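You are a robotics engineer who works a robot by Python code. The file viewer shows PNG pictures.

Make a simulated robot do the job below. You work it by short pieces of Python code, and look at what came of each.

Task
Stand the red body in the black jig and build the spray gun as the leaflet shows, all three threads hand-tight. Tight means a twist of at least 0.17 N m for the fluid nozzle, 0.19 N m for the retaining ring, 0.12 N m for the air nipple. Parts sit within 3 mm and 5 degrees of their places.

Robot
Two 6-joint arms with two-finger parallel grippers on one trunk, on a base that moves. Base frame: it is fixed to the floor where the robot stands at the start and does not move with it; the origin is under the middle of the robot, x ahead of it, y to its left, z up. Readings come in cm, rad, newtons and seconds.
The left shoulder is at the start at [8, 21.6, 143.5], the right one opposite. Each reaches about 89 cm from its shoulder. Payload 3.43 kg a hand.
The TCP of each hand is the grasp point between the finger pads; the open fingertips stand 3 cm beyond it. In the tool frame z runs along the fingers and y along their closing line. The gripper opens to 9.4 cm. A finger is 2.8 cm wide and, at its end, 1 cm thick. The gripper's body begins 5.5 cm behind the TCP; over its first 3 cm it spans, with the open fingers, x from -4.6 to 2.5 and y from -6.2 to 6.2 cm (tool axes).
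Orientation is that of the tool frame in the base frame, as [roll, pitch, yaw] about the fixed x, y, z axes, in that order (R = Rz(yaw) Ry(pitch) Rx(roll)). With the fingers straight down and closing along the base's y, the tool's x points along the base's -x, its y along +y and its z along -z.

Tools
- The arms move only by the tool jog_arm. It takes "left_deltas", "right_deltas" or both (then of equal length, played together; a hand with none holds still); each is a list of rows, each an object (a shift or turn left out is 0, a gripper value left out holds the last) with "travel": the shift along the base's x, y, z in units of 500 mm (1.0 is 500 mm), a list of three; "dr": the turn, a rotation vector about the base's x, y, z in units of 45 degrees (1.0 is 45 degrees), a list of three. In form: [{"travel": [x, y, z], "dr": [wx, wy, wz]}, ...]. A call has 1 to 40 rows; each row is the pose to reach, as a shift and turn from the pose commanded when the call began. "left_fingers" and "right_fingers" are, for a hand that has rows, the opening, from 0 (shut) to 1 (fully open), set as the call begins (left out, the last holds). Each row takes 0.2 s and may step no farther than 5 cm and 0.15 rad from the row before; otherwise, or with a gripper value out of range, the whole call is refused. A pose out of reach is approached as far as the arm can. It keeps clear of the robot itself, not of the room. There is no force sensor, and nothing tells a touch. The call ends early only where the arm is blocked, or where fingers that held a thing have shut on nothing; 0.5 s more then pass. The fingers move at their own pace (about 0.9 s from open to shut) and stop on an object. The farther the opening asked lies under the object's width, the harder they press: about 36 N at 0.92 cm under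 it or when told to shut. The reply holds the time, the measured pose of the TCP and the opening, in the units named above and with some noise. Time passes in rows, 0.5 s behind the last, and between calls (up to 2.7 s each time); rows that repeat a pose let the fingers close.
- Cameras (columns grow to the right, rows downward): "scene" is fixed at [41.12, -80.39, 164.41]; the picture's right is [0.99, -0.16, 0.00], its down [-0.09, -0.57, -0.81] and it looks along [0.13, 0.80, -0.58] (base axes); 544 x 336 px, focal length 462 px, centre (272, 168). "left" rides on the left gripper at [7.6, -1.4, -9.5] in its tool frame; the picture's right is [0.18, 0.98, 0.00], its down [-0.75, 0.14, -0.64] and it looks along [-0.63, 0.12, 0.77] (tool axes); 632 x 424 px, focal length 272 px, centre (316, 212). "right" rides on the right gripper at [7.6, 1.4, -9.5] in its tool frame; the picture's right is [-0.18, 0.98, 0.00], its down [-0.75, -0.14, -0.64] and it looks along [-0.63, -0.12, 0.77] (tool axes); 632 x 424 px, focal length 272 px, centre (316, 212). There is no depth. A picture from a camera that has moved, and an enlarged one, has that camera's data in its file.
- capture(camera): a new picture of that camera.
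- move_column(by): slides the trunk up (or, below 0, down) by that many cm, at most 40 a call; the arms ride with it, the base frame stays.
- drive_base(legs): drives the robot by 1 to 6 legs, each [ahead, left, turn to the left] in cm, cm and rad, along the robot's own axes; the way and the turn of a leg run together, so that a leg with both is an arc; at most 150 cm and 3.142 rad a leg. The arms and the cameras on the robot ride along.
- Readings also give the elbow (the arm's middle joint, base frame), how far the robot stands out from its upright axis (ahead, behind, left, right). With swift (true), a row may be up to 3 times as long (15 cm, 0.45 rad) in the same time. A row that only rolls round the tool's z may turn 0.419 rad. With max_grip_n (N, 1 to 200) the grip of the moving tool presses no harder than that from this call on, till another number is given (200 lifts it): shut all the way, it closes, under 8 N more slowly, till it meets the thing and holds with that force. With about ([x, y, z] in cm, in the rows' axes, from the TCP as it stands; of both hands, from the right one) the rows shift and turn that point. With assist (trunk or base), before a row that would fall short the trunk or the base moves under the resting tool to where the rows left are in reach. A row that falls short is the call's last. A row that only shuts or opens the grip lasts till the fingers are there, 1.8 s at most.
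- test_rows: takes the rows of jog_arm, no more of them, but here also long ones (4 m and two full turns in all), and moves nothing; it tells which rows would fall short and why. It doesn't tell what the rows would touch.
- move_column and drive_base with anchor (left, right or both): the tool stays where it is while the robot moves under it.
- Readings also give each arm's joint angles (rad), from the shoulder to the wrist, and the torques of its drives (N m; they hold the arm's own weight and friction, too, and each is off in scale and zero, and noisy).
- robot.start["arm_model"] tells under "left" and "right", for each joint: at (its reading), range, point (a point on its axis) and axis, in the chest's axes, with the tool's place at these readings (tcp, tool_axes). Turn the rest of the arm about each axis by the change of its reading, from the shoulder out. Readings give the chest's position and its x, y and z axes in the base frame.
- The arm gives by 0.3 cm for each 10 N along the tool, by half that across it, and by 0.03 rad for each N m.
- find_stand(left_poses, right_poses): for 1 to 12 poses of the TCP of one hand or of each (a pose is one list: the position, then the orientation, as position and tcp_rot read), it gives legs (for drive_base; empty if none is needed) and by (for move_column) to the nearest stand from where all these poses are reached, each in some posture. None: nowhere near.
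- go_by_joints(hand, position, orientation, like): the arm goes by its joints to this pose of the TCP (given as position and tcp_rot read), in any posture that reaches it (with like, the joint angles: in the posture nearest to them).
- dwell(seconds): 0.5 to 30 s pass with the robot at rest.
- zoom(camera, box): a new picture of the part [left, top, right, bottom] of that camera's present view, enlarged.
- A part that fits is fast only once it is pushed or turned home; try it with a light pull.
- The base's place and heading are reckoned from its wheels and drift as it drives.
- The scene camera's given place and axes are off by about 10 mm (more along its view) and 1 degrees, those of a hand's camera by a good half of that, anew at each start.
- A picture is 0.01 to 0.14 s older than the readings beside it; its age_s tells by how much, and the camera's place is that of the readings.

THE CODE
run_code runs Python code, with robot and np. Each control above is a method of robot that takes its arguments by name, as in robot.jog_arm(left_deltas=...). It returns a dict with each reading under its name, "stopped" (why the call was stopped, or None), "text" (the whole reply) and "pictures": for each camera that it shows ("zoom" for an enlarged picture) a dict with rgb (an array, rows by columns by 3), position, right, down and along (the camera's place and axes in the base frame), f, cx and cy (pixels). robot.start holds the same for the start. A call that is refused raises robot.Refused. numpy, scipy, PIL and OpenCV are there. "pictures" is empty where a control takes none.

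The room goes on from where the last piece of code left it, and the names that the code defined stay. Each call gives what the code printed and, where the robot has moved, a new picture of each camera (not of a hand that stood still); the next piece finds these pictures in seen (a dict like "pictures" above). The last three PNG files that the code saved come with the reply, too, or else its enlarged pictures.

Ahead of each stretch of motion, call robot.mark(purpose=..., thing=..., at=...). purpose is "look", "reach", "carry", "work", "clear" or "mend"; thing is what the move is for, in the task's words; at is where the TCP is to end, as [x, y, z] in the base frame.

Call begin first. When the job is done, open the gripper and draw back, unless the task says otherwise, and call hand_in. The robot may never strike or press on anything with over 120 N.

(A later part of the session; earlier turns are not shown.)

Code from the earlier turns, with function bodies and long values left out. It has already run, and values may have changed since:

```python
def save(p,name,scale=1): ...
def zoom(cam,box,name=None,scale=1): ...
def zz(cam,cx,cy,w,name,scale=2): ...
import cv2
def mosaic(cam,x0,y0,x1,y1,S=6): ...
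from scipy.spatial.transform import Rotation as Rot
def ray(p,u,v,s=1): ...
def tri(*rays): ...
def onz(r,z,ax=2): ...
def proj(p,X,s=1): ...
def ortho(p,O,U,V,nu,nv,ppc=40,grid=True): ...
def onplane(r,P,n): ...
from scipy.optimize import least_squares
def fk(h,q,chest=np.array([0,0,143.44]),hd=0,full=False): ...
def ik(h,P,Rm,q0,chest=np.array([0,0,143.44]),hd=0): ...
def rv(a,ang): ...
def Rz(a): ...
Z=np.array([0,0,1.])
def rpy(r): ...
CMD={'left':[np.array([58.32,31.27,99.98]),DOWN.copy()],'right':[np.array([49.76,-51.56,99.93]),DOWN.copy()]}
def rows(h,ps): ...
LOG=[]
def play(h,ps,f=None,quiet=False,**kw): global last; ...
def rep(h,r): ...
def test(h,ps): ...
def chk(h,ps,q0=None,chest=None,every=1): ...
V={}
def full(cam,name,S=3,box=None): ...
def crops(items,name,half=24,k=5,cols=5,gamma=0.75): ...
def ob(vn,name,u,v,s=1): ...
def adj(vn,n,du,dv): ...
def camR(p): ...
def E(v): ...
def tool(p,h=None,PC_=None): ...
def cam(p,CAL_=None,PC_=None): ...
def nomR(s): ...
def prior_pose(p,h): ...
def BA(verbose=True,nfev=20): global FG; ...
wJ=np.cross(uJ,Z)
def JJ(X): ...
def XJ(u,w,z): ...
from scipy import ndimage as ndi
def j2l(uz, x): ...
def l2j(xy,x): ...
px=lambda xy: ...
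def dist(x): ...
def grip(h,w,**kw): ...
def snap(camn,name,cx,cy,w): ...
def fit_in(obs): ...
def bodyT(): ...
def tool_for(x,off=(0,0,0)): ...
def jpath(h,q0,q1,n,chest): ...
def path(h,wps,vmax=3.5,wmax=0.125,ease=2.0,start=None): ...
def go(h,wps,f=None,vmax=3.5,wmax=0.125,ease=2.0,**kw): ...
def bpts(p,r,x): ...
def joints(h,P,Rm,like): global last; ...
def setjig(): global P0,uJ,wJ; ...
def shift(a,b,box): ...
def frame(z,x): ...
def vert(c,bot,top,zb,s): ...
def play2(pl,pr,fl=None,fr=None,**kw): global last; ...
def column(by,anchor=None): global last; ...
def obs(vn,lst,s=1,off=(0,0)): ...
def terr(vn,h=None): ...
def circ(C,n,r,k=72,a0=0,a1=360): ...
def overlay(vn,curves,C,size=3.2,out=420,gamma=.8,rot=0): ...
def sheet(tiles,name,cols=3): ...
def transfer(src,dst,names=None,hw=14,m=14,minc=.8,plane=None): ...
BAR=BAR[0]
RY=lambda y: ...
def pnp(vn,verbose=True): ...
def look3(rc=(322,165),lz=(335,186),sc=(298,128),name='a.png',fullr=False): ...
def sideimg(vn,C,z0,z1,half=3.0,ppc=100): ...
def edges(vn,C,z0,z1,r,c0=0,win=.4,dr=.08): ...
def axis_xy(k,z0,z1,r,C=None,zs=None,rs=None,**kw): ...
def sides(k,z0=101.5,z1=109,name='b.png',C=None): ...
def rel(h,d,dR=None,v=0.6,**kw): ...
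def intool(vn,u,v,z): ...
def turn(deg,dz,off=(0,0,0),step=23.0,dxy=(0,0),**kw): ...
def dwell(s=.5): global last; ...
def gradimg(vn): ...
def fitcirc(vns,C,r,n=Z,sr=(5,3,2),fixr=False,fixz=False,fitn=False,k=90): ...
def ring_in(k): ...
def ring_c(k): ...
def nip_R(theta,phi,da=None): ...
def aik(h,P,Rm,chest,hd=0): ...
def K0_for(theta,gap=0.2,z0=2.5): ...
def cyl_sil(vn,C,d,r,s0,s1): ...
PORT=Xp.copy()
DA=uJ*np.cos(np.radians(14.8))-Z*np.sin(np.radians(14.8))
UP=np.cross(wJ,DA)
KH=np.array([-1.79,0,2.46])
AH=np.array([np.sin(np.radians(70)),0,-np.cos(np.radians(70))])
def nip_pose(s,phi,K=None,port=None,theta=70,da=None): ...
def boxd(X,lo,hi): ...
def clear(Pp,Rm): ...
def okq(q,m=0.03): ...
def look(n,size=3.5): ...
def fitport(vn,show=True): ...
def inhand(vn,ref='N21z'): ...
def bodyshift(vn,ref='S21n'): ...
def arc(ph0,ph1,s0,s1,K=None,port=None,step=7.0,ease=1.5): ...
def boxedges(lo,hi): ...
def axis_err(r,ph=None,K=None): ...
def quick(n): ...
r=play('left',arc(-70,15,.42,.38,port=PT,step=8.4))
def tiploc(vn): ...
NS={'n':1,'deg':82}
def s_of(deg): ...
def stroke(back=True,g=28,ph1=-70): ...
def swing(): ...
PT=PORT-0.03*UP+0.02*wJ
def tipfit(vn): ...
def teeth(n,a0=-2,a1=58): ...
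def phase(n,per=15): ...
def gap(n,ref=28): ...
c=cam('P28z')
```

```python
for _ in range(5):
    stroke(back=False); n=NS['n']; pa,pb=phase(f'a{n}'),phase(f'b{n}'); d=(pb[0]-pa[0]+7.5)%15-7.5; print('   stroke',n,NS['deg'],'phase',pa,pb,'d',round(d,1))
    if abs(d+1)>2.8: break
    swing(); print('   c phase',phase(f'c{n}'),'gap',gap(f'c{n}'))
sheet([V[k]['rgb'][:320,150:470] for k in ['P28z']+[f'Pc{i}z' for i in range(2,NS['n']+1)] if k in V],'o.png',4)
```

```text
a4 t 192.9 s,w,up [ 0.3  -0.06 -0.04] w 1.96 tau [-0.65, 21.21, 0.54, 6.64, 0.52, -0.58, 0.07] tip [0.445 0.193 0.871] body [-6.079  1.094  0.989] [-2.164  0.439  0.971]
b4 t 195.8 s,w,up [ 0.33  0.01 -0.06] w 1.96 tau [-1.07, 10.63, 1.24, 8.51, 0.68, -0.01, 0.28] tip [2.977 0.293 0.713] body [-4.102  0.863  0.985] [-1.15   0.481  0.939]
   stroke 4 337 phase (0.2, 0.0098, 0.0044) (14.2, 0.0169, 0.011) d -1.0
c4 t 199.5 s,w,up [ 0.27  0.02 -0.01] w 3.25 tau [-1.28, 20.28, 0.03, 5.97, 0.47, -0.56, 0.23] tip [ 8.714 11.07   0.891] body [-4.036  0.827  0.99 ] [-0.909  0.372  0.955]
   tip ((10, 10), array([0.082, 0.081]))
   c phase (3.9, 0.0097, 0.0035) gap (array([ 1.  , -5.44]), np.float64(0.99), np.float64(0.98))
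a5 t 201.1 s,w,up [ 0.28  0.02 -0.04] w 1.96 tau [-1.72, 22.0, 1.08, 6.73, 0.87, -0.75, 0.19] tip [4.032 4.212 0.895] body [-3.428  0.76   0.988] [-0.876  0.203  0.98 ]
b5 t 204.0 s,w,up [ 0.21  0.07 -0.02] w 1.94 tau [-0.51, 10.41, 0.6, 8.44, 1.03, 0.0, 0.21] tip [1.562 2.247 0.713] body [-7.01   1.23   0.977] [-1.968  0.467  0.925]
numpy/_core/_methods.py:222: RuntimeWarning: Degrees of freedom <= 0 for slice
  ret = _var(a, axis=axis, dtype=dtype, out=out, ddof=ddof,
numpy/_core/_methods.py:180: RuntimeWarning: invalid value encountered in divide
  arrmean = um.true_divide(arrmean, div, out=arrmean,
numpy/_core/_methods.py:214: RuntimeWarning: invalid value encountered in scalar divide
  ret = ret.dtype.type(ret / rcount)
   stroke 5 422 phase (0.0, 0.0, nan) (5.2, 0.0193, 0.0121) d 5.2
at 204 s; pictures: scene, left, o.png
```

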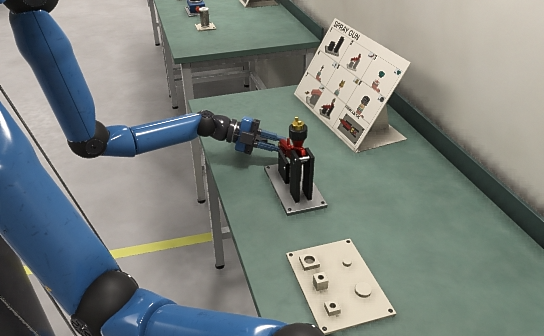

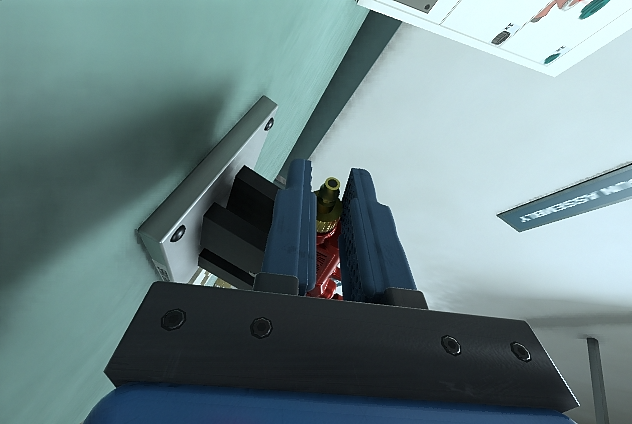

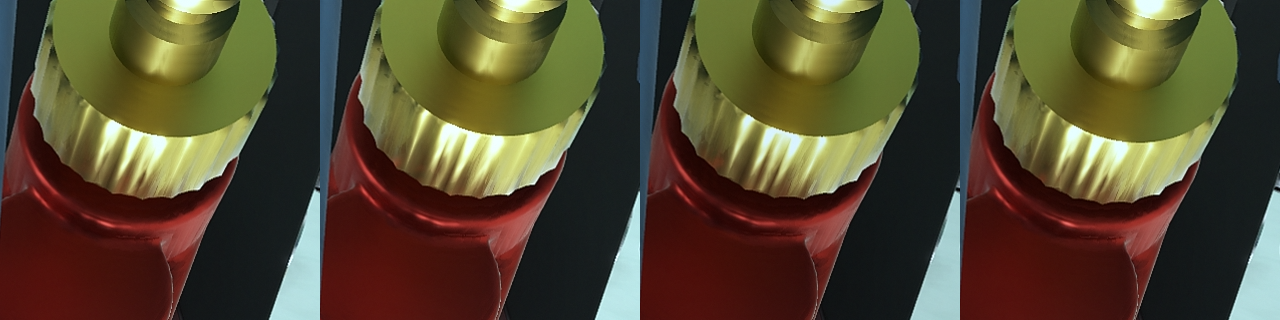

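```python
print(tiploc('Na5z'),tiploc('Nb5z'))
sheet([V[k]['rgb'] for k in ('Na5z','Pa5z','Nb5z','Pb5z')],'o.png',2)
print(teeth('a5')[1][::6])
```

```text
((2, 0), array([ 0.016, -0.003])) ((2, 0), array([ 0.016, -0.003]))
[0.99  1.006 1.006 0.994 0.994 0.994 1.002 1.022 1.006 0.998 1.298 1.298 1.298 1.298 1.298 1.298 1.298 1.298 1.298 1.298]
at 204 s; pictures: o.png
```

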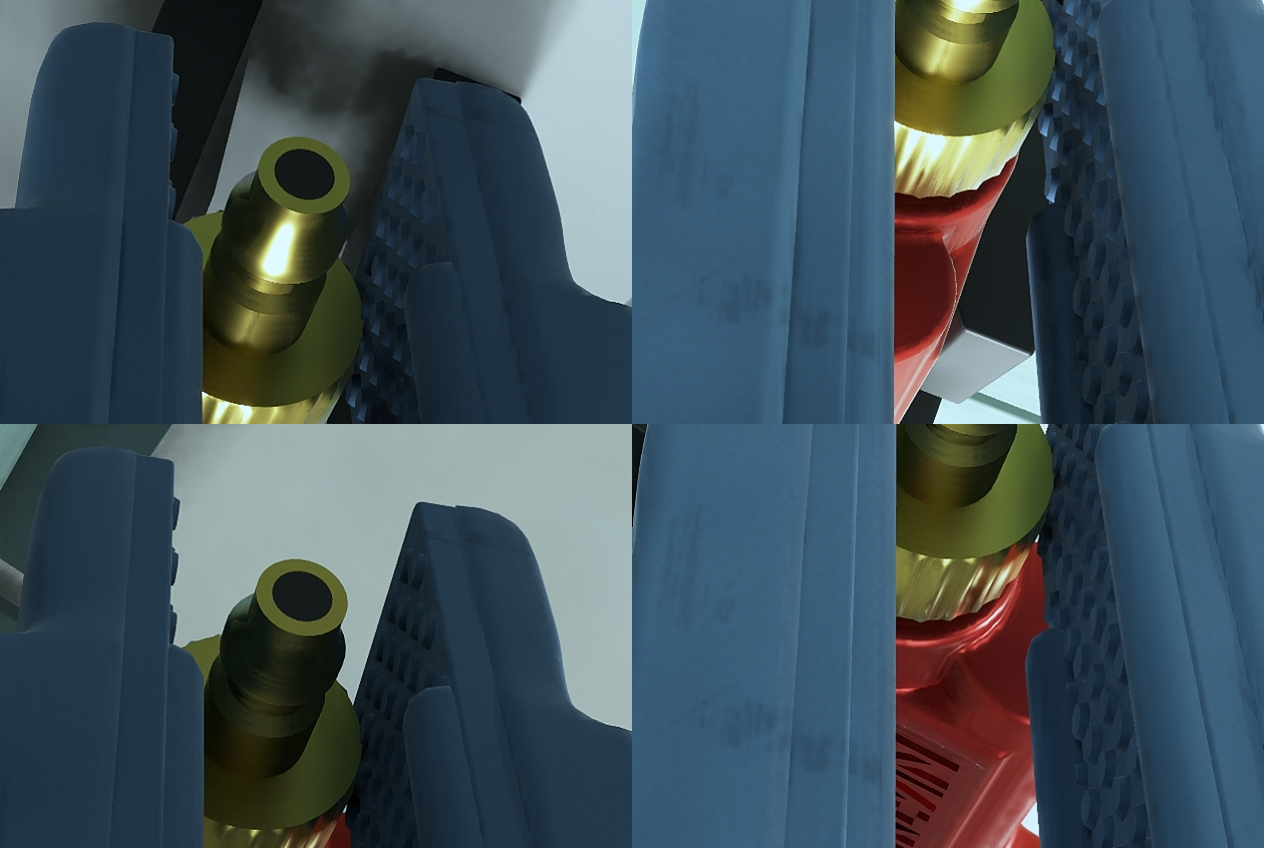

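```python
def teeth(n,a0=-2,a1=50):
    Kw,A,e1,e2=tipfit(f'N{n}z'); c=cam(f'P{n}z'); im=cv2.GaussianBlur(c['rgb'].astype(np.float32),(0,0),.8); g=(im[...,1]+3)/(im[...,0]+12)
    if (c['position']-Kw)@e2<0: e2=-e2
    an=np.radians(np.arange(a0,a1,.5)); rs=np.arange(.85,1.25,.004); rr=[]
    G=np.array([ndi.map_coordinates(g,(proj(c,Kw+rs[:,None]*(np.cos(a)*e2+np.sin(a)*e1))-.5).T[::-1],order=1) for a in an])
    D=-np.gradient(G,axis=1); k0=ndi.uniform_filter1d(D.mean(0),7).argmax(); lo=max(0,k0-9)
    return np.degrees(an),rs[lo+D[:,lo:k0+10].argmax(1)]
print([(n,phase(n)) for n in (28,'a2','b2','c2','a3','b3','c3','a4','b4','c4','a5','b5')])
def run(k):
    for _ in range(k):
        swing(); n=NS['n']; print('   c phase',phase(f'c{n}'),'gap',gap(f'c{n}'))
        stroke(back=False); n=NS['n']; pa,pb=phase(f'a{n}'),phase(f'b{n}'); d=(pb[0]-pa[0]+7.5)%15-7.5; print('   STROKE',n,NS['deg'],'phase',pa,pb,'d',round(d,1))
        if abs(d+.7)>2.8: break
run(4)
sheet([V[k]['rgb'][:320,150:470] for k in ['P28z']+[f'Pc{i}z' for i in range(2,NS['n']+1)] if k in V],'o.png',4)
```

```text
[(28, (5.2, 0.0121, 0.0038)), ('a2', (5.0, 0.0123, 0.0039)), ('b2', (4.2, 0.0129, 0.0042)), ('c2', (10.3, 0.0119, 0.0043)), ('a3', (10.5, 0.0126, 0.0044)), ('b3', (8.3, 0.0132, 0.0042)), ('c3', (13.9, 0.0118, 0.005)), ('a4', (0.4, 0.0113, 0.0045)), ('b4', (13.8, 0.0125, 0.0043)), ('c4', (4.2, 0.0121, 0.0044)), ('a5', (3.6, 0.0128, 0.0044)), ('b5', (4.8, 0.0121, 0.0043))]
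c5 t 207.6 s,w,up [ 0.25  0.01 -0.02] w 3.25 tau [-0.98, 21.17, 0.85, 7.02, 0.41, -0.8, 0.24] tip [-0.01  13.575  0.869] body [-6.802  1.155  0.985] [-1.359  0.572  0.932]
   tip ((-2, 10), array([-0.012,  0.099]))
   c phase (10.8, 0.0121, 0.0046) gap (array([ 1.82, -7.22]), np.float64(0.9), np.float64(0.98))
a6 t 208.9 s,w,up [ 0.22  0.02 -0.01] w 1.99 tau [-0.97, 20.97, 0.95, 6.74, 0.44, -0.53, 0.13] tip [ 4.28  -3.757  0.883] body [-6.362  1.094  0.987] [-1.564  0.208  0.959]
b6 t 211.9 s,w,up [ 0.17  0.01 -0.05] w 1.99 tau [-0.37, 10.5, 0.51, 9.04, 0.84, 0.43, 0.2] tip [ 4.149 -4.891  0.714] body [-5.764  0.989  0.984] [-1.307  0.661  0.93 ]
   STROKE 6 507 phase (9.3, 0.0126, 0.0043) (9.1, 0.0124, 0.0041) d -0.2
c6 t 215.6 s,w,up [ 0.24 -0.03  0.03] w 3.27 tau [-1.05, 21.0, 1.1, 6.86, 0.55, -0.7, 0.15] tip [5.071 2.702 0.891] body [-5.658  0.963  0.989] [-1.055  0.511  0.943]
   tip ((4, 0), array([ 0.032, -0.006]))
   c phase (0.4, 0.0127, 0.0047) gap (array([10.14, -6.71]), np.float64(0.92), np.float64(0.97))
a7 t 217.1 s,w,up [ 0.26  0.03 -0.06] w 1.96 tau [-1.44, 22.81, 0.83, 7.08, 0.87, -0.61, 0.17] tip [0.998 7.02  0.888] body [-5.273  0.934  0.989] [-1.223  0.421  0.97 ]
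b7 t 220.1 s,w,up [ 0.21  0.05 -0.06] w 1.96 tau [-2.31, 10.36, 0.12, 8.6, 0.94, -0.41, 0.22] tip [2.016 4.082 0.708] body [-4.212  0.831  0.984] [-1.106  0.43   0.94 ]
   STROKE 7 592 phase (0.1, 0.0122, 0.005) (13.7, 0.0128, 0.007) d -1.4
c7 t 223.9 s,w,up [0.17 0.11 0.01] w 3.28 tau [-1.48, 20.55, 0.72, 6.5, 0.5, -0.67, 0.1] tip [9.382 1.184 0.888] body [-4.224  0.797  0.989] [-0.911  0.367  0.951]
   tip ((10, -2), array([ 0.079, -0.035]))
   c phase (4.0, 0.0128, 0.0044) gap (array([ 3.51, -9.52]), np.float64(1.0), np.float64(0.96))
a8 t 225.6 s,w,up [ 0.18  0.09 -0.06] w 1.98 tau [-1.59, 22.06, 0.98, 7.23, 0.81, -0.72, 0.3] tip [4.1   1.603 0.882] body [-4.037  0.797  0.991] [-0.973  0.277  0.978]
b8 t 228.6 s,w,up [ 0.15  0.03 -0.  ] w 1.98 tau [-0.76, 11.53, 1.25, 9.28, 1.27, 0.14, 0.17] tip [ 4.814 -0.987  0.715] body [-5.29   1.157  0.985] [-1.31   0.186  0.93 ]
   STROKE 8 677 phase (4.2, 0.0126, 0.0047) (2.8, 0.0117, 0.0041) d -1.4
c8 t 232.9 s,w,up [ 0.12 -0.06 -0.05] w 3.25 tau [-0.96, 21.05, 0.96, 6.65, 0.5, -0.62, 0.21] tip [12.885 10.826  0.886] body [-4.671  0.86   0.987] [-1.003  0.416  0.953]
   tip ((12, 8), array([0.098, 0.059]))
   c phase (9.4, 0.0131, 0.0042) gap (array([ -2.57, -11.88]), np.float64(0.91), np.float64(0.96))
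a9 t 234.3 s,w,up [ 0.12 -0.05 -0.04] w 1.97 tau [-0.84, 22.19, 0.47, 7.2, 0.78, -0.82, 0.24] tip [0.921 5.728 0.859] body [-4.591  0.861  0.988] [-1.798  0.202  0.979]
b9 t 237.2 s,w,up [ 0.14  0.05 -0.03] w 1.97 tau [-0.42, 10.47, 0.63, 8.08, 0.8, -0.01, 0.22] tip [2.772 6.206 0.719] body [-8.066  1.421  0.97 ] [-1.967  0.545  0.92 ]
   STROKE 9 762 phase (9.4, 0.0125, 0.0041) (8.3, 0.0135, 0.0043) d -1.1
at 237 s; pictures: scene, o.png
```

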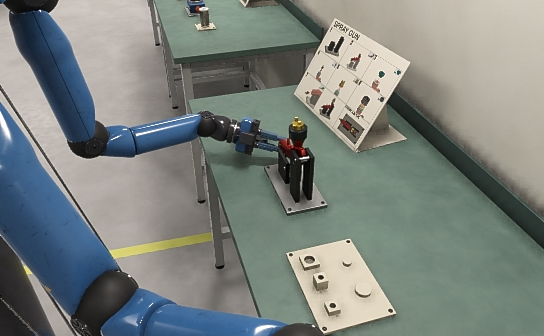

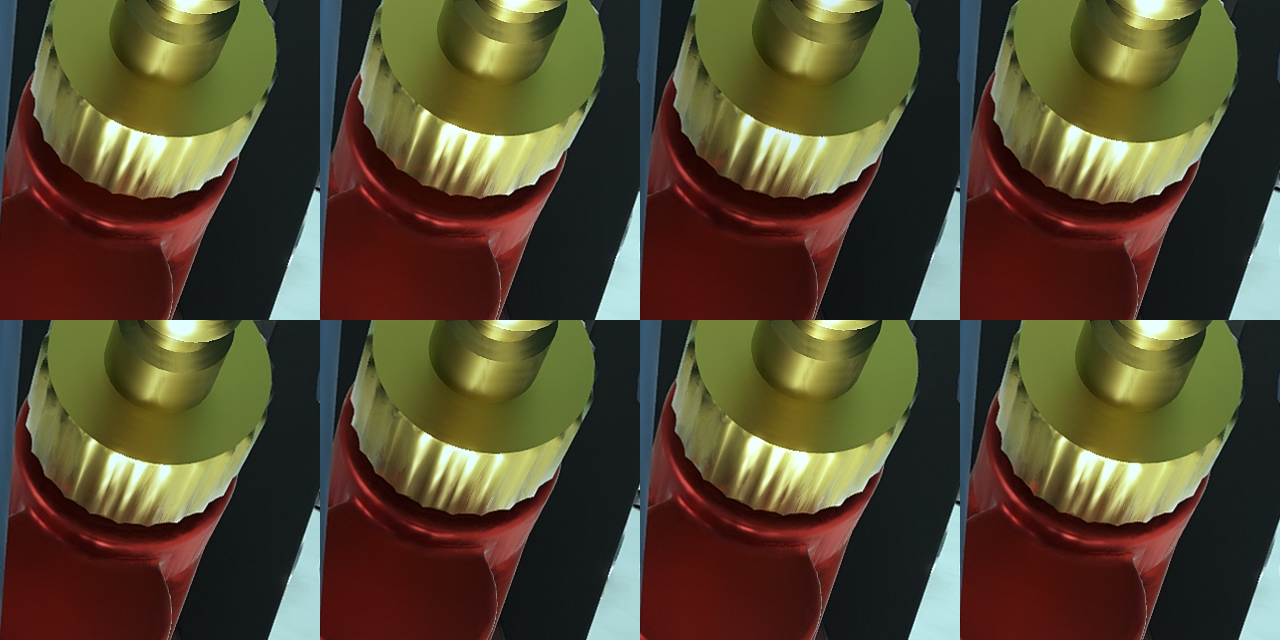

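```python
run(2)
swing(); n=NS['n']; print('   c phase',phase(f'c{n}'),'gap',gap(f'c{n}'))
sheet([V[k]['rgb'] for k in ('P28z',f'Pc{n}z')],'o.png',2); save(V[f'Sc{n}n'],'s.png',2)
```

```text
c9 t 240.9 s,w,up [ 0.13 -0.01  0.01] w 3.25 tau [-1.88, 21.02, 0.54, 6.57, 0.5, -0.83, 0.27] tip [8.745 6.872 0.88 ] body [-7.679  1.293  0.977] [-1.747  0.44   0.928]
   tip ((8, 4), array([0.065, 0.026]))
   c phase (14.6, 0.0123, 0.0041) gap (array([ 14.72, -10.19]), np.float64(0.9), np.float64(0.95))
a10 t 242.3 s,w,up [ 0.16  0.   -0.02] w 1.97 tau [-1.16, 20.63, 0.99, 6.3, 0.56, -0.54, 0.14] tip [-0.445 -1.032  0.865] body [-7.386  1.28   0.979] [-2.224  0.486  0.962]
b10 t 245.4 s,w,up [ 0.16 -0.03  0.02] w 1.93 tau [-1.16, 9.01, 0.4, 7.69, 0.74, -0.02, 0.24] tip [0.765 0.008 0.715] body [-8.993  1.451  0.967] [-2.224  0.721  0.916]
   STROKE 10 847 phase (14.9, 0.0122, 0.0042) (14.4, 0.012, 0.0048) d -0.5
c10 t 249.0 s,w,up [ 0.17  0.01 -0.01] w 3.22 tau [-1.14, 21.3, 0.64, 6.29, 0.52, -0.83, 0.14] tip [0.523 3.951 0.871] body [-8.796  1.375  0.97 ] [-1.906  0.548  0.918]
   tip ((2, 2), array([0.017, 0.016]))
   c phase (5.3, 0.0113, 0.0041) gap (array([  7.73, -12.48]), np.float64(0.99), np.float64(0.94))
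a11 t 250.1 s,w,up [0.17 0.01 0.  ] w 1.98 tau [-1.23, 20.95, 0.47, 6.63, 0.46, -0.49, 0.17] tip [-1.228  1.084  0.873] body [-8.68   1.375  0.971] [-2.215  0.542  0.953]
b11 t 253.1 s,w,up [0.12 0.01 0.02] w 1.98 tau [-0.74, 10.11, 0.76, 7.84, 0.93, -0.18, 0.14] tip [1.468 3.025 0.713] body [-8.371  1.379  0.97 ] [-2.028  0.589  0.92 ]
   STROKE 11 932 phase (5.8, 0.011, 0.0044) (4.4, 0.0123, 0.0045) d -1.4
c11 t 256.7 s,w,up [ 0.14 -0.04 -0.08] w 3.28 tau [-1.28, 20.23, 0.87, 6.7, 0.59, -0.73, 0.26] tip [ 4.183 12.587  0.879] body [-8.158  1.306  0.975] [-1.862  0.454  0.929]
   tip ((6, 10), array([0.051, 0.087]))
   c phase (10.4, 0.0133, 0.0041) gap (array([  0.47, -15.38]), np.float64(0.91), np.float64(0.86))
at 257 s; pictures: scene, left, o.png, s.png
```

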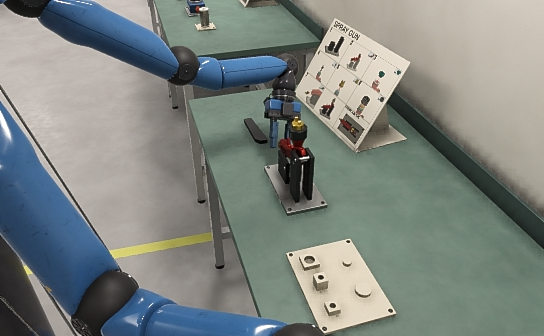

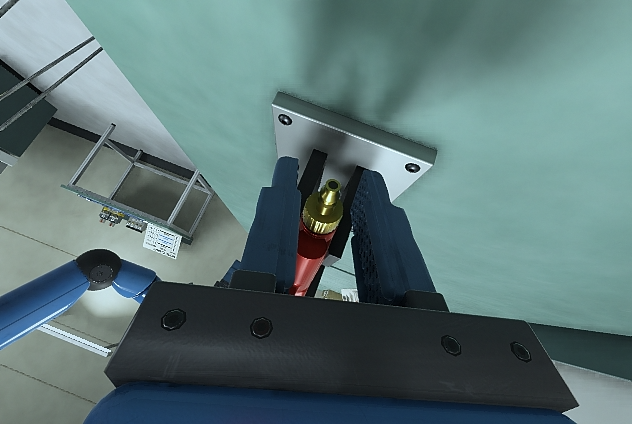

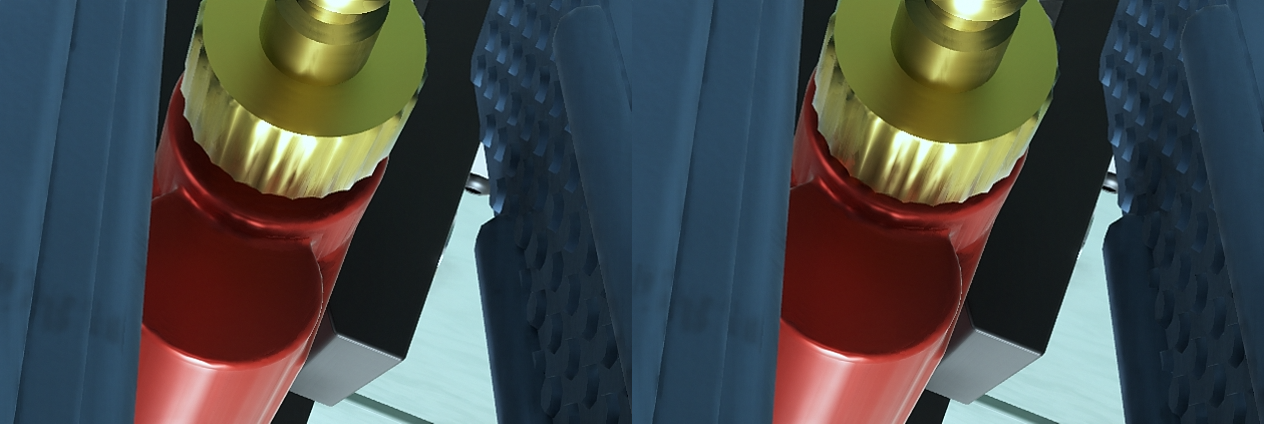

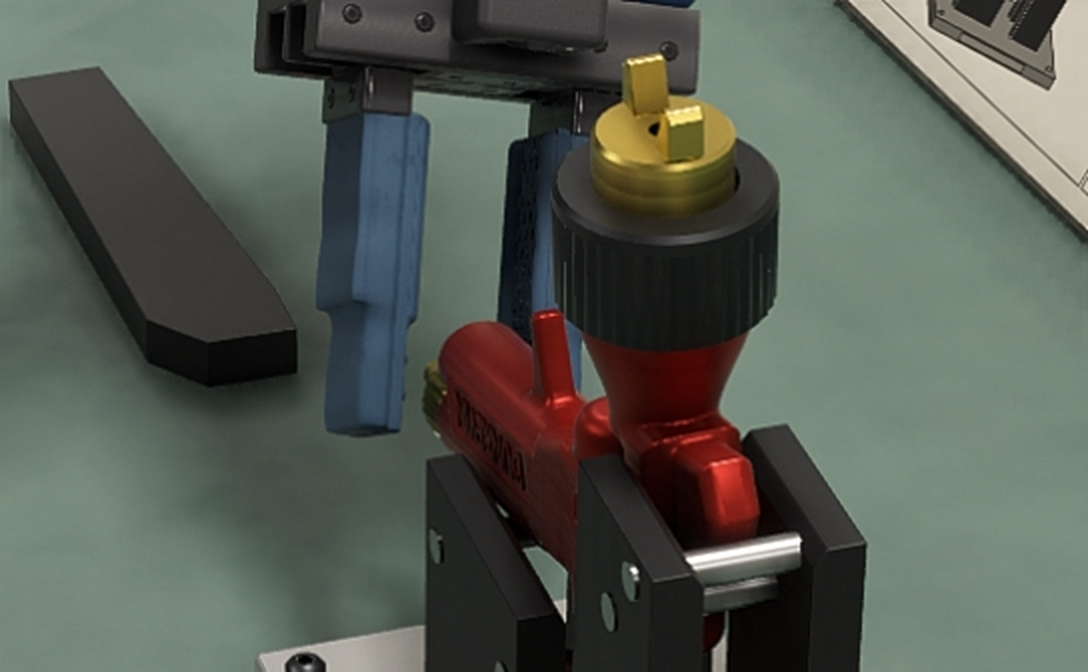

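```python
print('BAR',JJ(BAR),'px per cm at barrel',proj(cam('S21n'),BAR+[0,0,1.5]+wJ)-proj(cam('S21n'),BAR+[0,0,1.5]))
def seg_stroke(segs,g=30):
    n=NS['n']+1; NS['n']=n
    robot.mark(purpose='work',thing='air nipple',at=nip_pose(.13,15-sum(segs),port=PT)[0].tolist())
    r=grip('left',0,max_grip_n=g,quiet=True); assert 1.8<r['left_grip_width']<2.2
    quick(f'a{n}'); NS['ph']=15; NS['last']=f'a{n}'; NS['k']=0; print('  phase',phase(f'a{n}'))
    for s in segs:
        if abs(seg(s)+.4)>2.3: return True
    return False
def seg(s,step=6.5):
    n=NS['n']; ph=NS['ph']; NS['k']+=1; name=f'b{n}_{NS["k"]}'
    r=play('left',arc(ph,ph-s,.15-.03*(15-ph)/85,.15-.03*(15-ph+s)/85,port=PT,step=step),quiet=True); assert not r['stopped']
    quick(name); p=phase(name); d=(p[0]-phase(NS['last'])[0]+7.5)%15-7.5; NS.update(ph=ph-s,deg=NS['deg']+s,last=name)
    print('  phi',ph-s,'total',NS['deg'],'phase',p,'d',round(d,1),'roll err',np.degrees(Rot.from_matrix(rpy(r['left_tcp_rot'])@CMD['left'][1].T).as_rotvec()@DA).round(2)); return d
print(seg_stroke([47.5,37.5]))
sheet([V[k]['rgb'] for k in ('Pa12z',f'P{NS["last"]}z')],'o.png',2)
```

```text
BAR [ -2.561   2.234 103.502] px per cm at barrel [[23.281 -3.774]]
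a12 t 258.4 s,w,up [ 0.14 -0.04 -0.09] w 1.96 tau [-0.53, 21.45, 0.86, 6.81, 0.68, -1.04, 0.16] tip [-2.565 12.634  0.856] body [-8.067  1.313  0.977] [-2.722  0.251  0.962]
  phase (11.2, 0.0127, 0.0046)
b12_1 t 260.7 s,w,up [ 0.14  0.   -0.  ] w 1.96 tau [0.9, 15.06, 0.23, 9.48, 0.59, 0.55, 0.2] tip [-1.109 15.279  0.741] body [-8.573  1.721  0.971] [-2.721 -0.027  0.927]
  phi -32.5 total 979.5 phase (10.9, 0.0139, 0.0075) d -0.3 roll err -0.03
b12_2 t 262.7 s,w,up [0.15 0.02 0.01] w 1.96 tau [0.43, 10.96, 1.05, 8.89, 0.96, 0.55, 0.16] tip [ 0.116 16.026  0.718] body [-8.763  1.612  0.967] [-2.95   0.233  0.93 ]
  phi -70.0 total 1017.0 phase (9.5, 0.0124, 0.0051) d -1.4 roll err -0.01
False
at 263 s; pictures: scene, left, o.png
```

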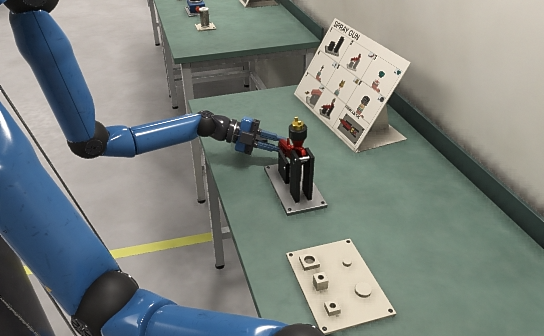

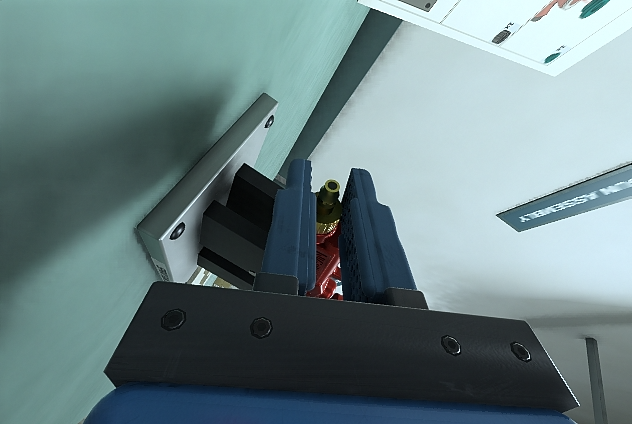

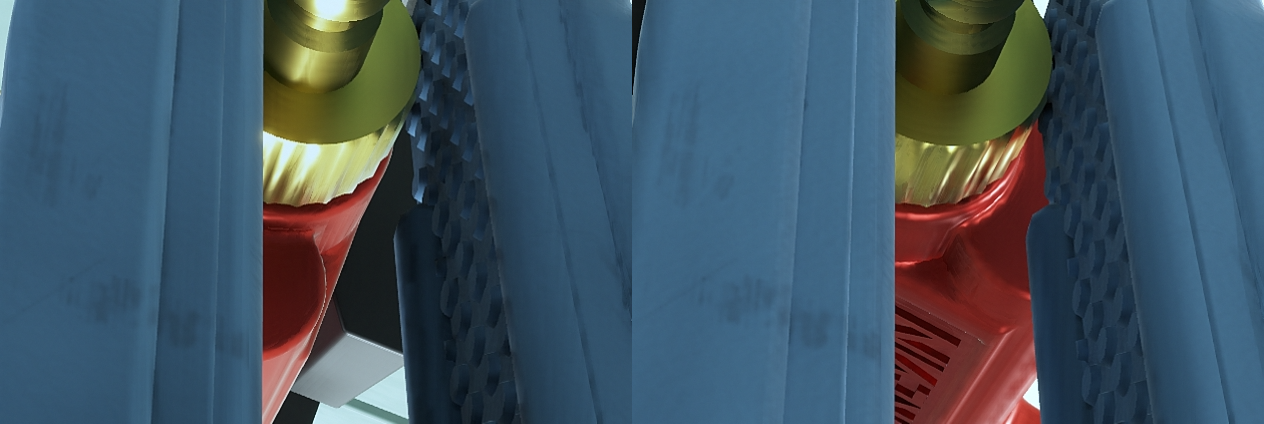

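```python
swing(); n=NS['n']; print('   c phase',phase(f'c{n}'),'gap',gap(f'c{n}'))
print(seg_stroke([37.5,22.5,25]))
sheet([V[k]['rgb'] for k in ('Pa13z',f'P{NS["last"]}z')],'o.png',2); save(V[f'S{NS["last"]}n'],'s.png',2)
```

```text
c12 t 266.8 s,w,up [ 0.1  -0.02 -0.04] w 3.25 tau [-1.09, 20.84, 0.7, 7.18, 0.58, -0.7, 0.26] tip [-18.925   7.916   0.866] body [-8.202  1.297  0.974] [-2.277  0.666  0.915]
   tip ((-20, 6), array([-0.156,  0.088]))
   c phase (1.4, 0.0111, 0.0048) gap (array([ 19.36, -13.76]), np.float64(0.91), np.float64(0.84))
a13 t 267.8 s,w,up [ 0.15  0.05 -0.07] w 1.94 tau [-1.52, 20.58, 0.47, 6.55, 0.3, -0.45, 0.26] tip [-2.171 17.392  0.875] body [-5.726  0.935  0.988] [-1.23   0.393  0.97 ]
  phase (0.1, 0.0112, 0.0051)
b13_1 t 269.7 s,w,up [ 0.12  0.02 -0.08] w 1.94 tau [-0.5, 16.76, 0.59, 8.38, 0.76, 0.47, 0.3] tip [-2.207 16.678  0.733] body [-6.739  1.151  0.985] [-1.811  0.515  0.944]
  phi -22.5 total 1054.5 phase (15.0, 0.0148, 0.0061) d -0.1 roll err 0.31
b13_2 t 271.1 s,w,up [ 0.1  -0.04 -0.05] w 1.94 tau [-1.49, 11.68, 0.62, 7.49, 0.68, 0.48, 0.17] tip [-1.69  16.776  0.762] body [-9.236  1.582  0.968] [-2.614  0.576  0.916]
  phi -45.0 total 1077.0 phase (0.2, 0.0143, 0.0095) d 0.2 roll err 0.58
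b13_3 t 272.6 s,w,up [ 0.13  0.05 -0.05] w 1.95 tau [-0.71, 8.95, 0.7, 7.98, 0.76, -0.22, 0.14] tip [-3.87  27.804  0.717] body [-9.232  1.577  0.966] [-2.782  0.464  0.916]
  phi -70.0 total 1102.0 phase (4.5, 0.0114, 0.0072) d 4.3 roll err 0.48
True
at 273 s; pictures: scene, o.png, s.png
```

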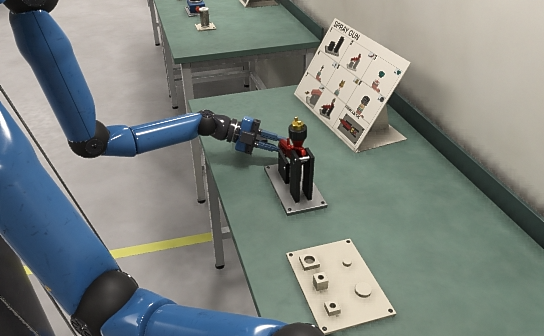

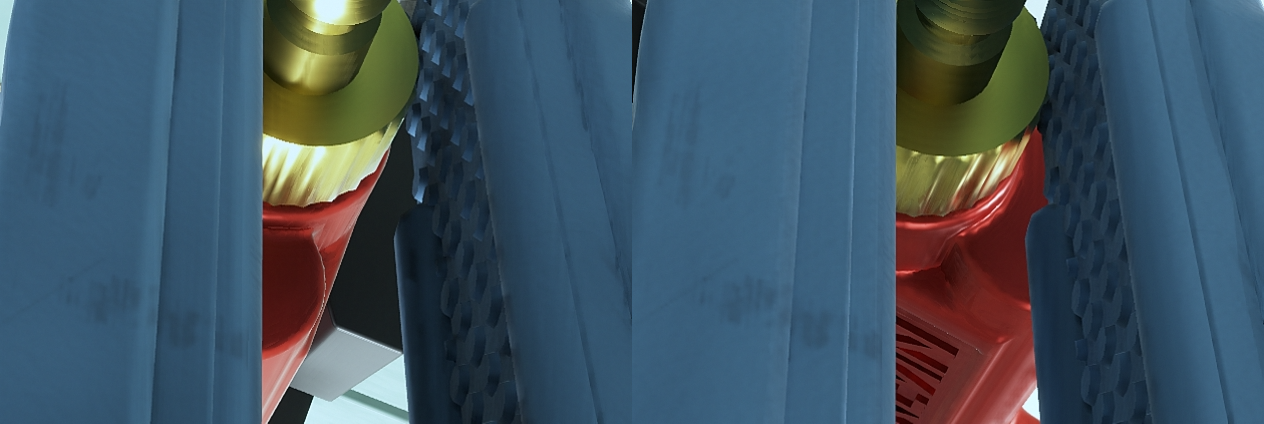

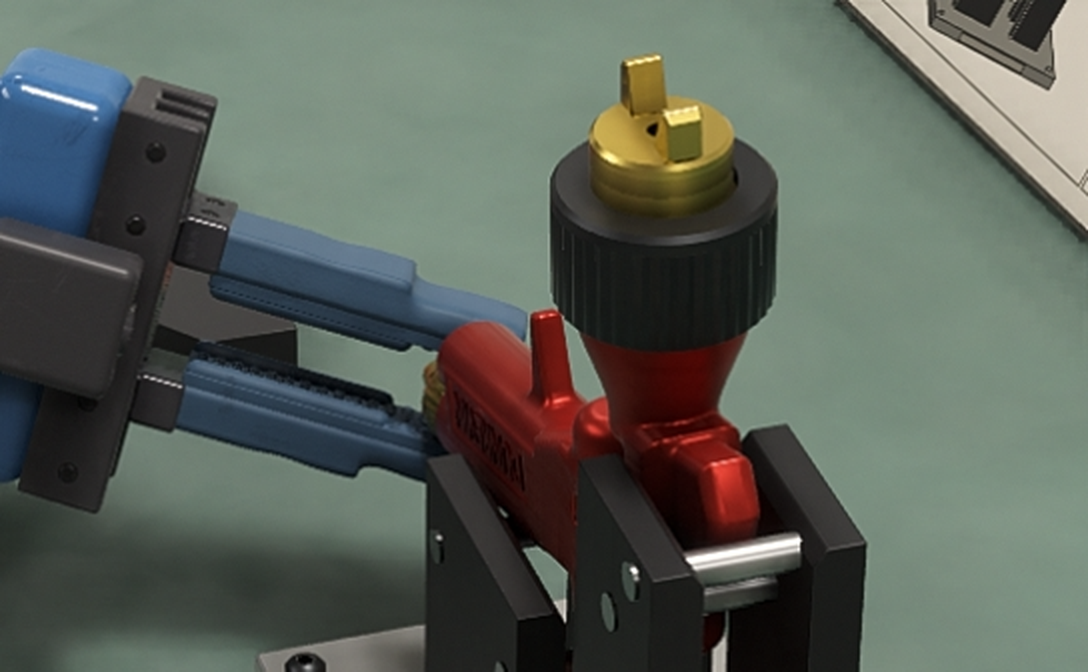

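```python
print(np.round(clear(*nip_pose(.12,-75,port=PT)),1))
robot.mark(purpose='work',thing='air nipple',at=nip_pose(.12,-75,port=PT)[0].tolist())
Pq,Rq=CMD['left']
ps=[(Pq,Rq)]*2+arc(-70,-75,.12,.12,port=PT,step=2,ease=.5)
r=play('left',ps,f=0,max_grip_n=200); quick('t1'); print(phase('b13_3'),phase('t1'),'roll err',np.degrees(Rot.from_matrix(rpy(r['left_tcp_rot'])@CMD['left'][1].T).as_rotvec()@DA).round(2))
full('left','Lt1',S=3)
sheet([cv2.resize(V[k]['rgb'][110:290,240:440],None,fx=3,fy=3,interpolation=cv2.INTER_CUBIC) for k in ('Pb13_3z','Pt1z')],'o.png',2)
```

```text
[ 8.   8.5  1.9  0.  -1. ]
t 273.8 stop None pos [58.56, 30.45, 91.63] err [ 0.09   0.167 -0.081] rot err [-0.002  0.007  0.001] w 1.96
  q [0.428, -0.019, 0.0, 1.459, 1.485, -0.689, -2.82] tau [-1.35, 7.51, 0.56, 7.98, 0.75, -0.45, 0.1] chest [0.01, 0.15, 138.92]
t1 t 273.8 s,w,up [ 0.2   0.09 -0.06] w 1.96 tau [-1.35, 7.51, 0.56, 7.98, 0.75, -0.45, 0.1] tip [-5.402 19.382  0.484] body [-9.202  1.566  0.965] [-2.925  0.645  0.925]
(4.5, 0.0114, 0.0072) (9.5, 0.0117, 0.0066) roll err 0.41
at 274 s; pictures: scene, left, o.png
```

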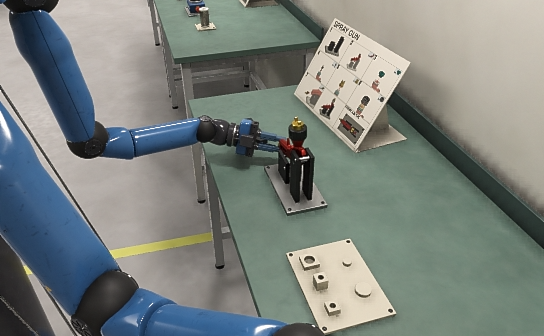

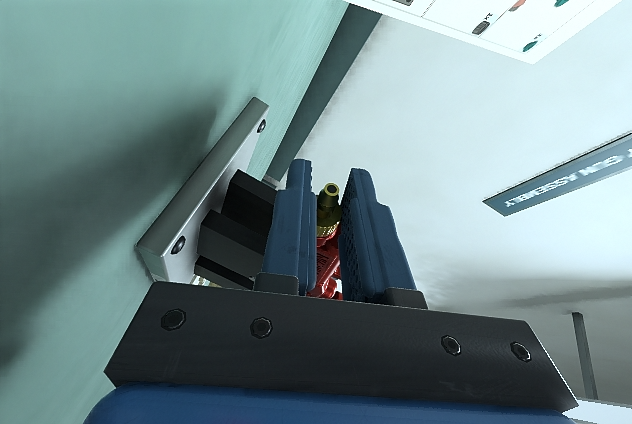

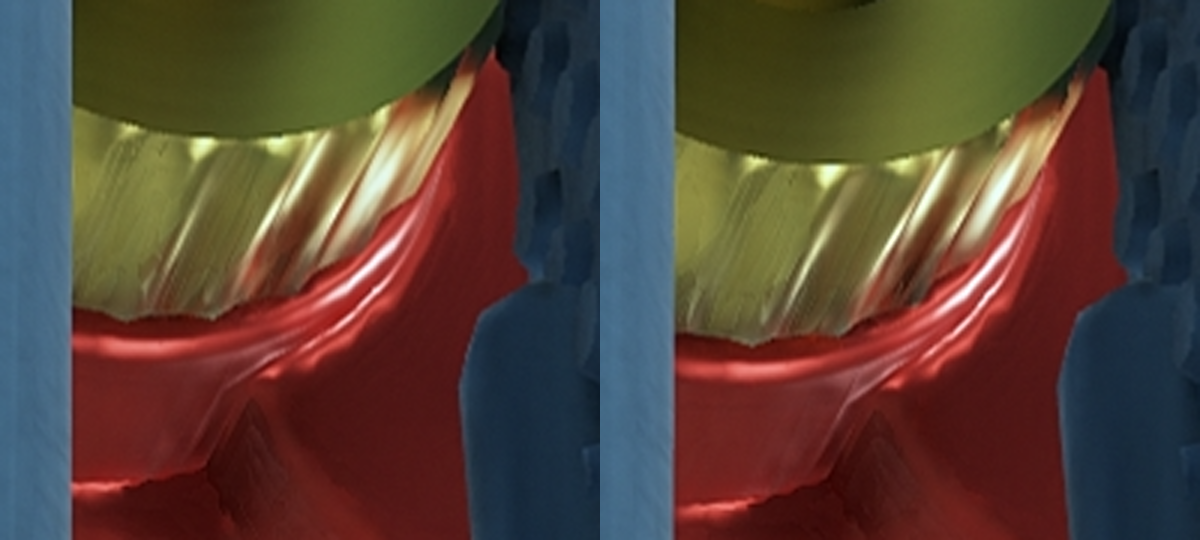

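```python
r=robot.capture(camera='left'); print([k for k in r]); print(r['text'][:600])
r2=robot.test_rows(left_deltas=[{'travel':[0,0,0]}]); print([k for k in r2]); print(r2['text'][:300])
# history of readings at phi=-70, gripping
for h,c,rd in LOG[-60:]:
    if h=='left' and rd['left_joint angles'][6]<-2.5:
        print(rd['clock'],rd['left_grip_width'],rd['left_joint torques'],np.degrees(Rot.from_matrix(rpy(rd['left_tcp_rot'])@c[1].T).as_rotvec()@DA).round(2))
```

```text
['stopped', 'text', 'taken', 'pictures']
taken
['stopped', 'text', 'every row is in reach', 'pictures']
every row is in reach
170.5 1.96 [-2.99, 10.02, 0.92, 8.53, 1.14, -0.38, 0.23] 0.09
170.9 1.96 [-0.42, 10.29, 0.62, 7.7, 0.8, -0.27, 0.34] 0.22
171.5 1.96 [1.15, 8.81, 0.56, 7.4, 0.5, 0.32, 0.18] 0.18
172.2 3.34 [-1.23, 9.59, 1.31, 7.77, 0.75, -0.16, 0.21] 0.18
179.7 1.99 [-1.28, 9.41, 0.6, 7.87, 0.6, -0.33, 0.21] -0.05
180.5 3.26 [-1.55, 9.53, 0.9, 8.5, 0.7, -0.17, 0.25] -0.05
188.0 1.97 [-1.35, 11.41, 0.84, 9.5, 1.06, 0.33, 0.27] 0.19
188.7 3.28 [-1.29, 9.13, 0.49, 7.78, 0.76, -0.2, 0.12] 0.08
195.8 1.96 [-1.07, 10.63, 1.24, 8.51, 0.68, -0.01, 0.28] 0.01
196.6 3.25 [-1.01, 9.51, 1.25, 7.83, 0.79, -0.23, 0.24] 0.12
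204.0 1.94 [-0.51, 10.41, 0.6, 8.44, 1.03, 0.0, 0.21] -0.14
204.7 3.25 [-0.93, 9.12, 0.72, 8.09, 0.72, -0.17, 0.13] 0.02
211.9 1.99 [-0.37, 10.5, 0.51, 9.04, 0.84, 0.43, 0.2] -0.0
212.6 3.27 [-1.06, 9.72, 0.77, 7.8, 0.77, -0.14, 0.13] -0.03
220.1 1.96 [-2.31, 10.36, 0.12, 8.6, 0.94, -0.41, 0.22] -0.15
220.9 3.28 [-0.82, 9.92, 0.59, 8.51, 0.7, -0.22, 0.22] -0.12
228.6 1.98 [-0.76, 11.53, 1.25, 9.28, 1.27, 0.14, 0.17] 0.18
230.0 3.25 [-1.12, 9.31, 0.67, 7.57, 0.83, -0.06, 0.16] -0.31
237.2 1.97 [-0.42, 10.47, 0.63, 8.08, 0.8, -0.01, 0.22] -0.12
238.0 3.25 [-1.18, 9.72, 0.84, 8.23, 0.74, -0.22, 0.17] -0.03
245.4 1.93 [-1.16, 9.01, 0.4, 7.69, 0.74, -0.02, 0.24] 0.13
246.1 3.22 [-0.66, 9.45, 0.17, 8.33, 0.8, -0.15, 0.22] 0.13
253.1 1.98 [-0.74, 10.11, 0.76, 7.84, 0.93, -0.18, 0.14] -0.04
253.9 3.28 [-1.13, 9.3, 0.78, 8.21, 0.72, -0.16, 0.24] 0.17
262.7 1.96 [0.43, 10.96, 1.05, 8.89, 0.96, 0.55, 0.16] -0.01
264.0 3.25 [-1.19, 9.27, 0.76, 7.64, 0.74, -0.12, 0.12] -0.03
272.6 1.95 [-0.71, 8.95, 0.7, 7.98, 0.76, -0.22, 0.14] 0.48
273.8 1.96 [-1.35, 7.51, 0.56, 7.98, 0.75, -0.45, 0.1] 0.41
at 274 s; pictures: scene
```

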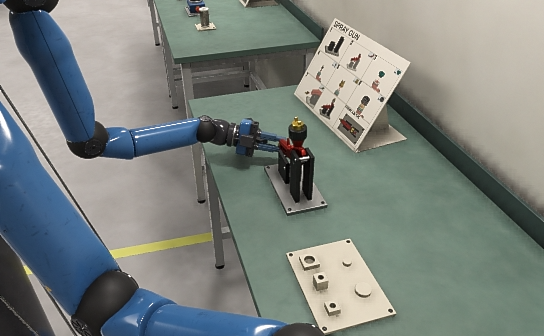

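```python
def ringw(vn):
    c=cam(vn); g=cv2.GaussianBlur(c['rgb'][...,1].astype(np.float32),(0,0),.8); out=[]
    ub=JJ(BAR)[0]
    for z in (104.2,104.8,105.3):
        ws=np.arange(-1.0,5.6,.01); X=np.array([XJ(ub,w,z) for w in ws]); uv=proj(c,X)-.5; v=ndi.map_coordinates(g,uv.T[::-1],order=1); d=np.abs(np.gradient(v))
        a=ws[:140][d[:140].argmax()]; b=ws[-170:][d[-170:].argmax()]; out.append((round(a,2),round(b,2),round((a+b)/2,2)))
    return np.array(out).tolist()
for vn in ('S65','S70','S21n','St1n'): print(vn,ringw(vn))
ub=JJ(BAR)[0]
sheet([overlay(vn,[circ(XJ(ub,2.28,105.6),Z,2.3),np.array([XJ(ub,2.28,z) for z in np.arange(96,110,.3)]),np.array([XJ(u,2.28,99.75) for u in np.arange(-8.2,-3.6,.2)])],XJ(ub,2.28,102),7,out=600) for vn in ('S70','St1n')],'o.png',2)
```

```text
S65 [[-0.13, 4.82, 2.35], [-0.09, 4.79, 2.35], [-0.11, 4.59, 2.24]]
S70 [[-0.11, 4.83, 2.36], [-0.1, 4.81, 2.36], [-0.11, 4.62, 2.26]]
S21n [[-0.09, 4.8, 2.36], [-0.11, 4.82, 2.36], [-0.13, 4.59, 2.23]]
St1n [[-0.35, 4.54, 2.1], [-0.36, 4.51, 2.08], [-0.39, 4.37, 1.99]]
at 274 s; pictures: o.png
```

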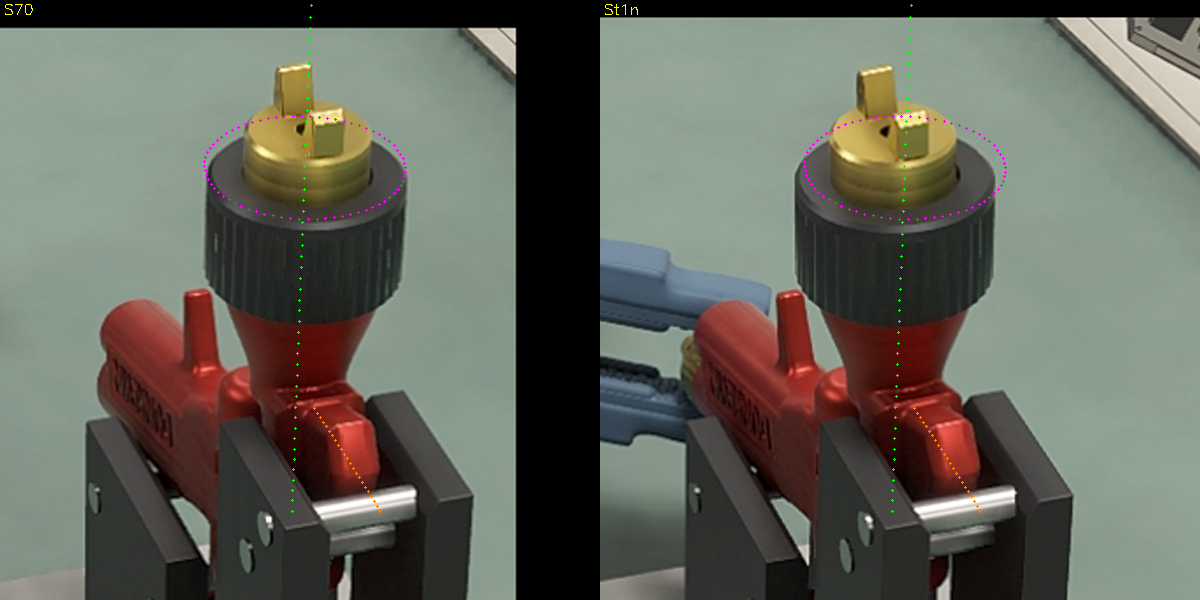

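```python
r=play('left',arc(-75,-73.8,.12,.12,port=PT,step=.7,ease=.2)); quick('t2'); print(phase('t2'),ringw('St2n'),'roll err',np.degrees(Rot.from_matrix(rpy(r['left_tcp_rot'])@CMD['left'][1].T).as_rotvec()@DA).round(2))
save(V['St2n'],'s.png',2)
```

```text
t 274.3 stop None pos [58.56, 30.46, 91.66] err [ 0.081  0.167 -0.084] rot err [ 0.001 -0.002  0.002] w 1.95
  q [0.431, -0.017, 0.0, 1.468, 1.457, -0.7, -2.793] tau [-0.36, 9.49, 0.3, 8.62, 0.8, -0.45, 0.08] chest [0.01, -0.17, 138.99]
t2 t 274.3 s,w,up [ 0.18  0.08 -0.04] w 1.95 tau [-0.36, 9.49, 0.3, 8.62, 0.8, -0.45, 0.08] tip [-6.228 21.126  0.468] body [-8.25   1.347  0.972] [-2.845  0.531  0.928]
(9.9, 0.0119, 0.0069) [[-0.31, 4.6, 2.15], [-0.33, 4.56, 2.12], [-0.33, 4.39, 2.03]] roll err -0.15
at 274 s; pictures: scene, s.png
```

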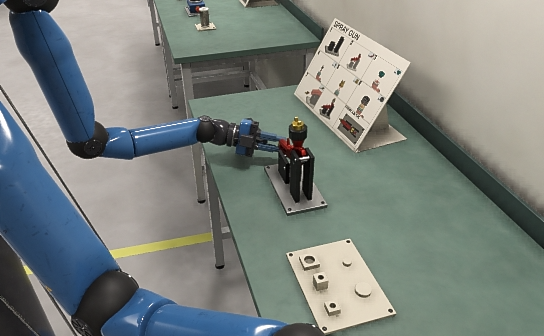

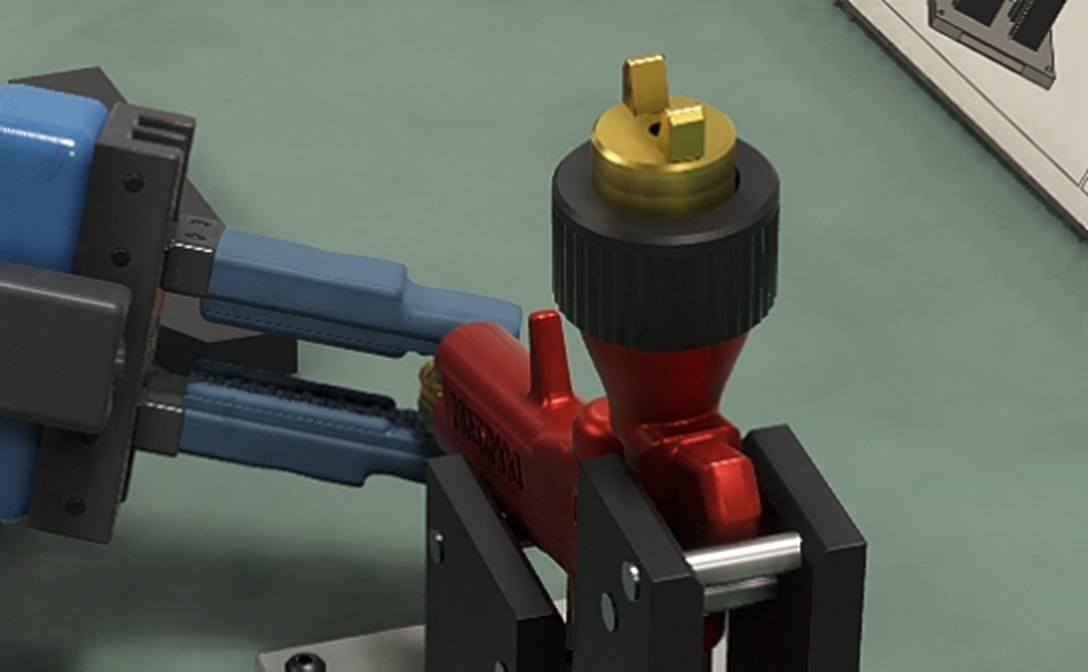

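```python
PT2=PT+0.25*wJ
r=play('left',[nip_pose(.14,-73.55,port=PT2)]); quick('t3'); print(phase('t3'),ringw('St3n'),'roll err',np.degrees(Rot.from_matrix(rpy(r['left_tcp_rot'])@CMD['left'][1].T).as_rotvec()@DA).round(2))
Pq,Rq=CMD['left']
Pend=np.array([46.,40.,100.])
robot.mark(purpose='clear',thing='air nipple',at=Pend.tolist())
r=grip('left',3.6); quick('t4'); print(ringw('St4n'))
save(V['St4n'],'s.png',2); sheet([V[k]['rgb'] for k in ('Nt4z','Pt4z')],'o.png',2)
```

```text
t 274.9 stop None pos [58.67, 30.14, 91.72] err [-0.055 -0.208 -0.026] rot err [ 0.002 -0.001 -0.004] w 1.95
  q [0.431, -0.01, 0.0, 1.461, 1.45, -0.707, -2.786] tau [-0.34, 10.59, 0.6, 8.58, 0.93, 0.05, 0.24] chest [-0.14, -0.08, 138.97]
t3 t 274.9 s,w,up [ 0.11  0.24 -0.05] w 1.95 tau [-0.34, 10.59, 0.6, 8.58, 0.93, 0.05, 0.24] tip [-7.275 21.8    0.466] body [-5.672  0.928  0.981] [-1.742  0.154  0.937]
(10.2, 0.0114, 0.0068) [[-0.24, 4.67, 2.22], [-0.24, 4.64, 2.2], [-0.26, 4.45, 2.1]] roll err -0.04
t 275.8 stop None pos [58.74, 30.26, 91.72] err [ 0.015 -0.088 -0.026] rot err [ 0.004 -0.002  0.004] w 3.63
  q [0.428, -0.014, 0.0, 1.468, 1.445, -0.696, -2.779] tau [-1.26, 8.78, 0.99, 7.62, 0.83, -0.17, 0.15] chest [-0.13, -0.09, 138.97]
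t4 t 275.8 s,w,up [ 0.11  0.26 -0.02] w 3.63 tau [-1.26, 8.78, 0.99, 7.62, 0.83, -0.17, 0.15] tip [-17.215  30.304   0.723] body [-5.154  0.875  0.981] [-1.053  0.305  0.946]
[[-0.22, 4.67, 2.23], [-0.24, 4.64, 2.2], [-0.26, 4.48, 2.11]]
at 276 s; pictures: scene, left, s.png, o.png
```

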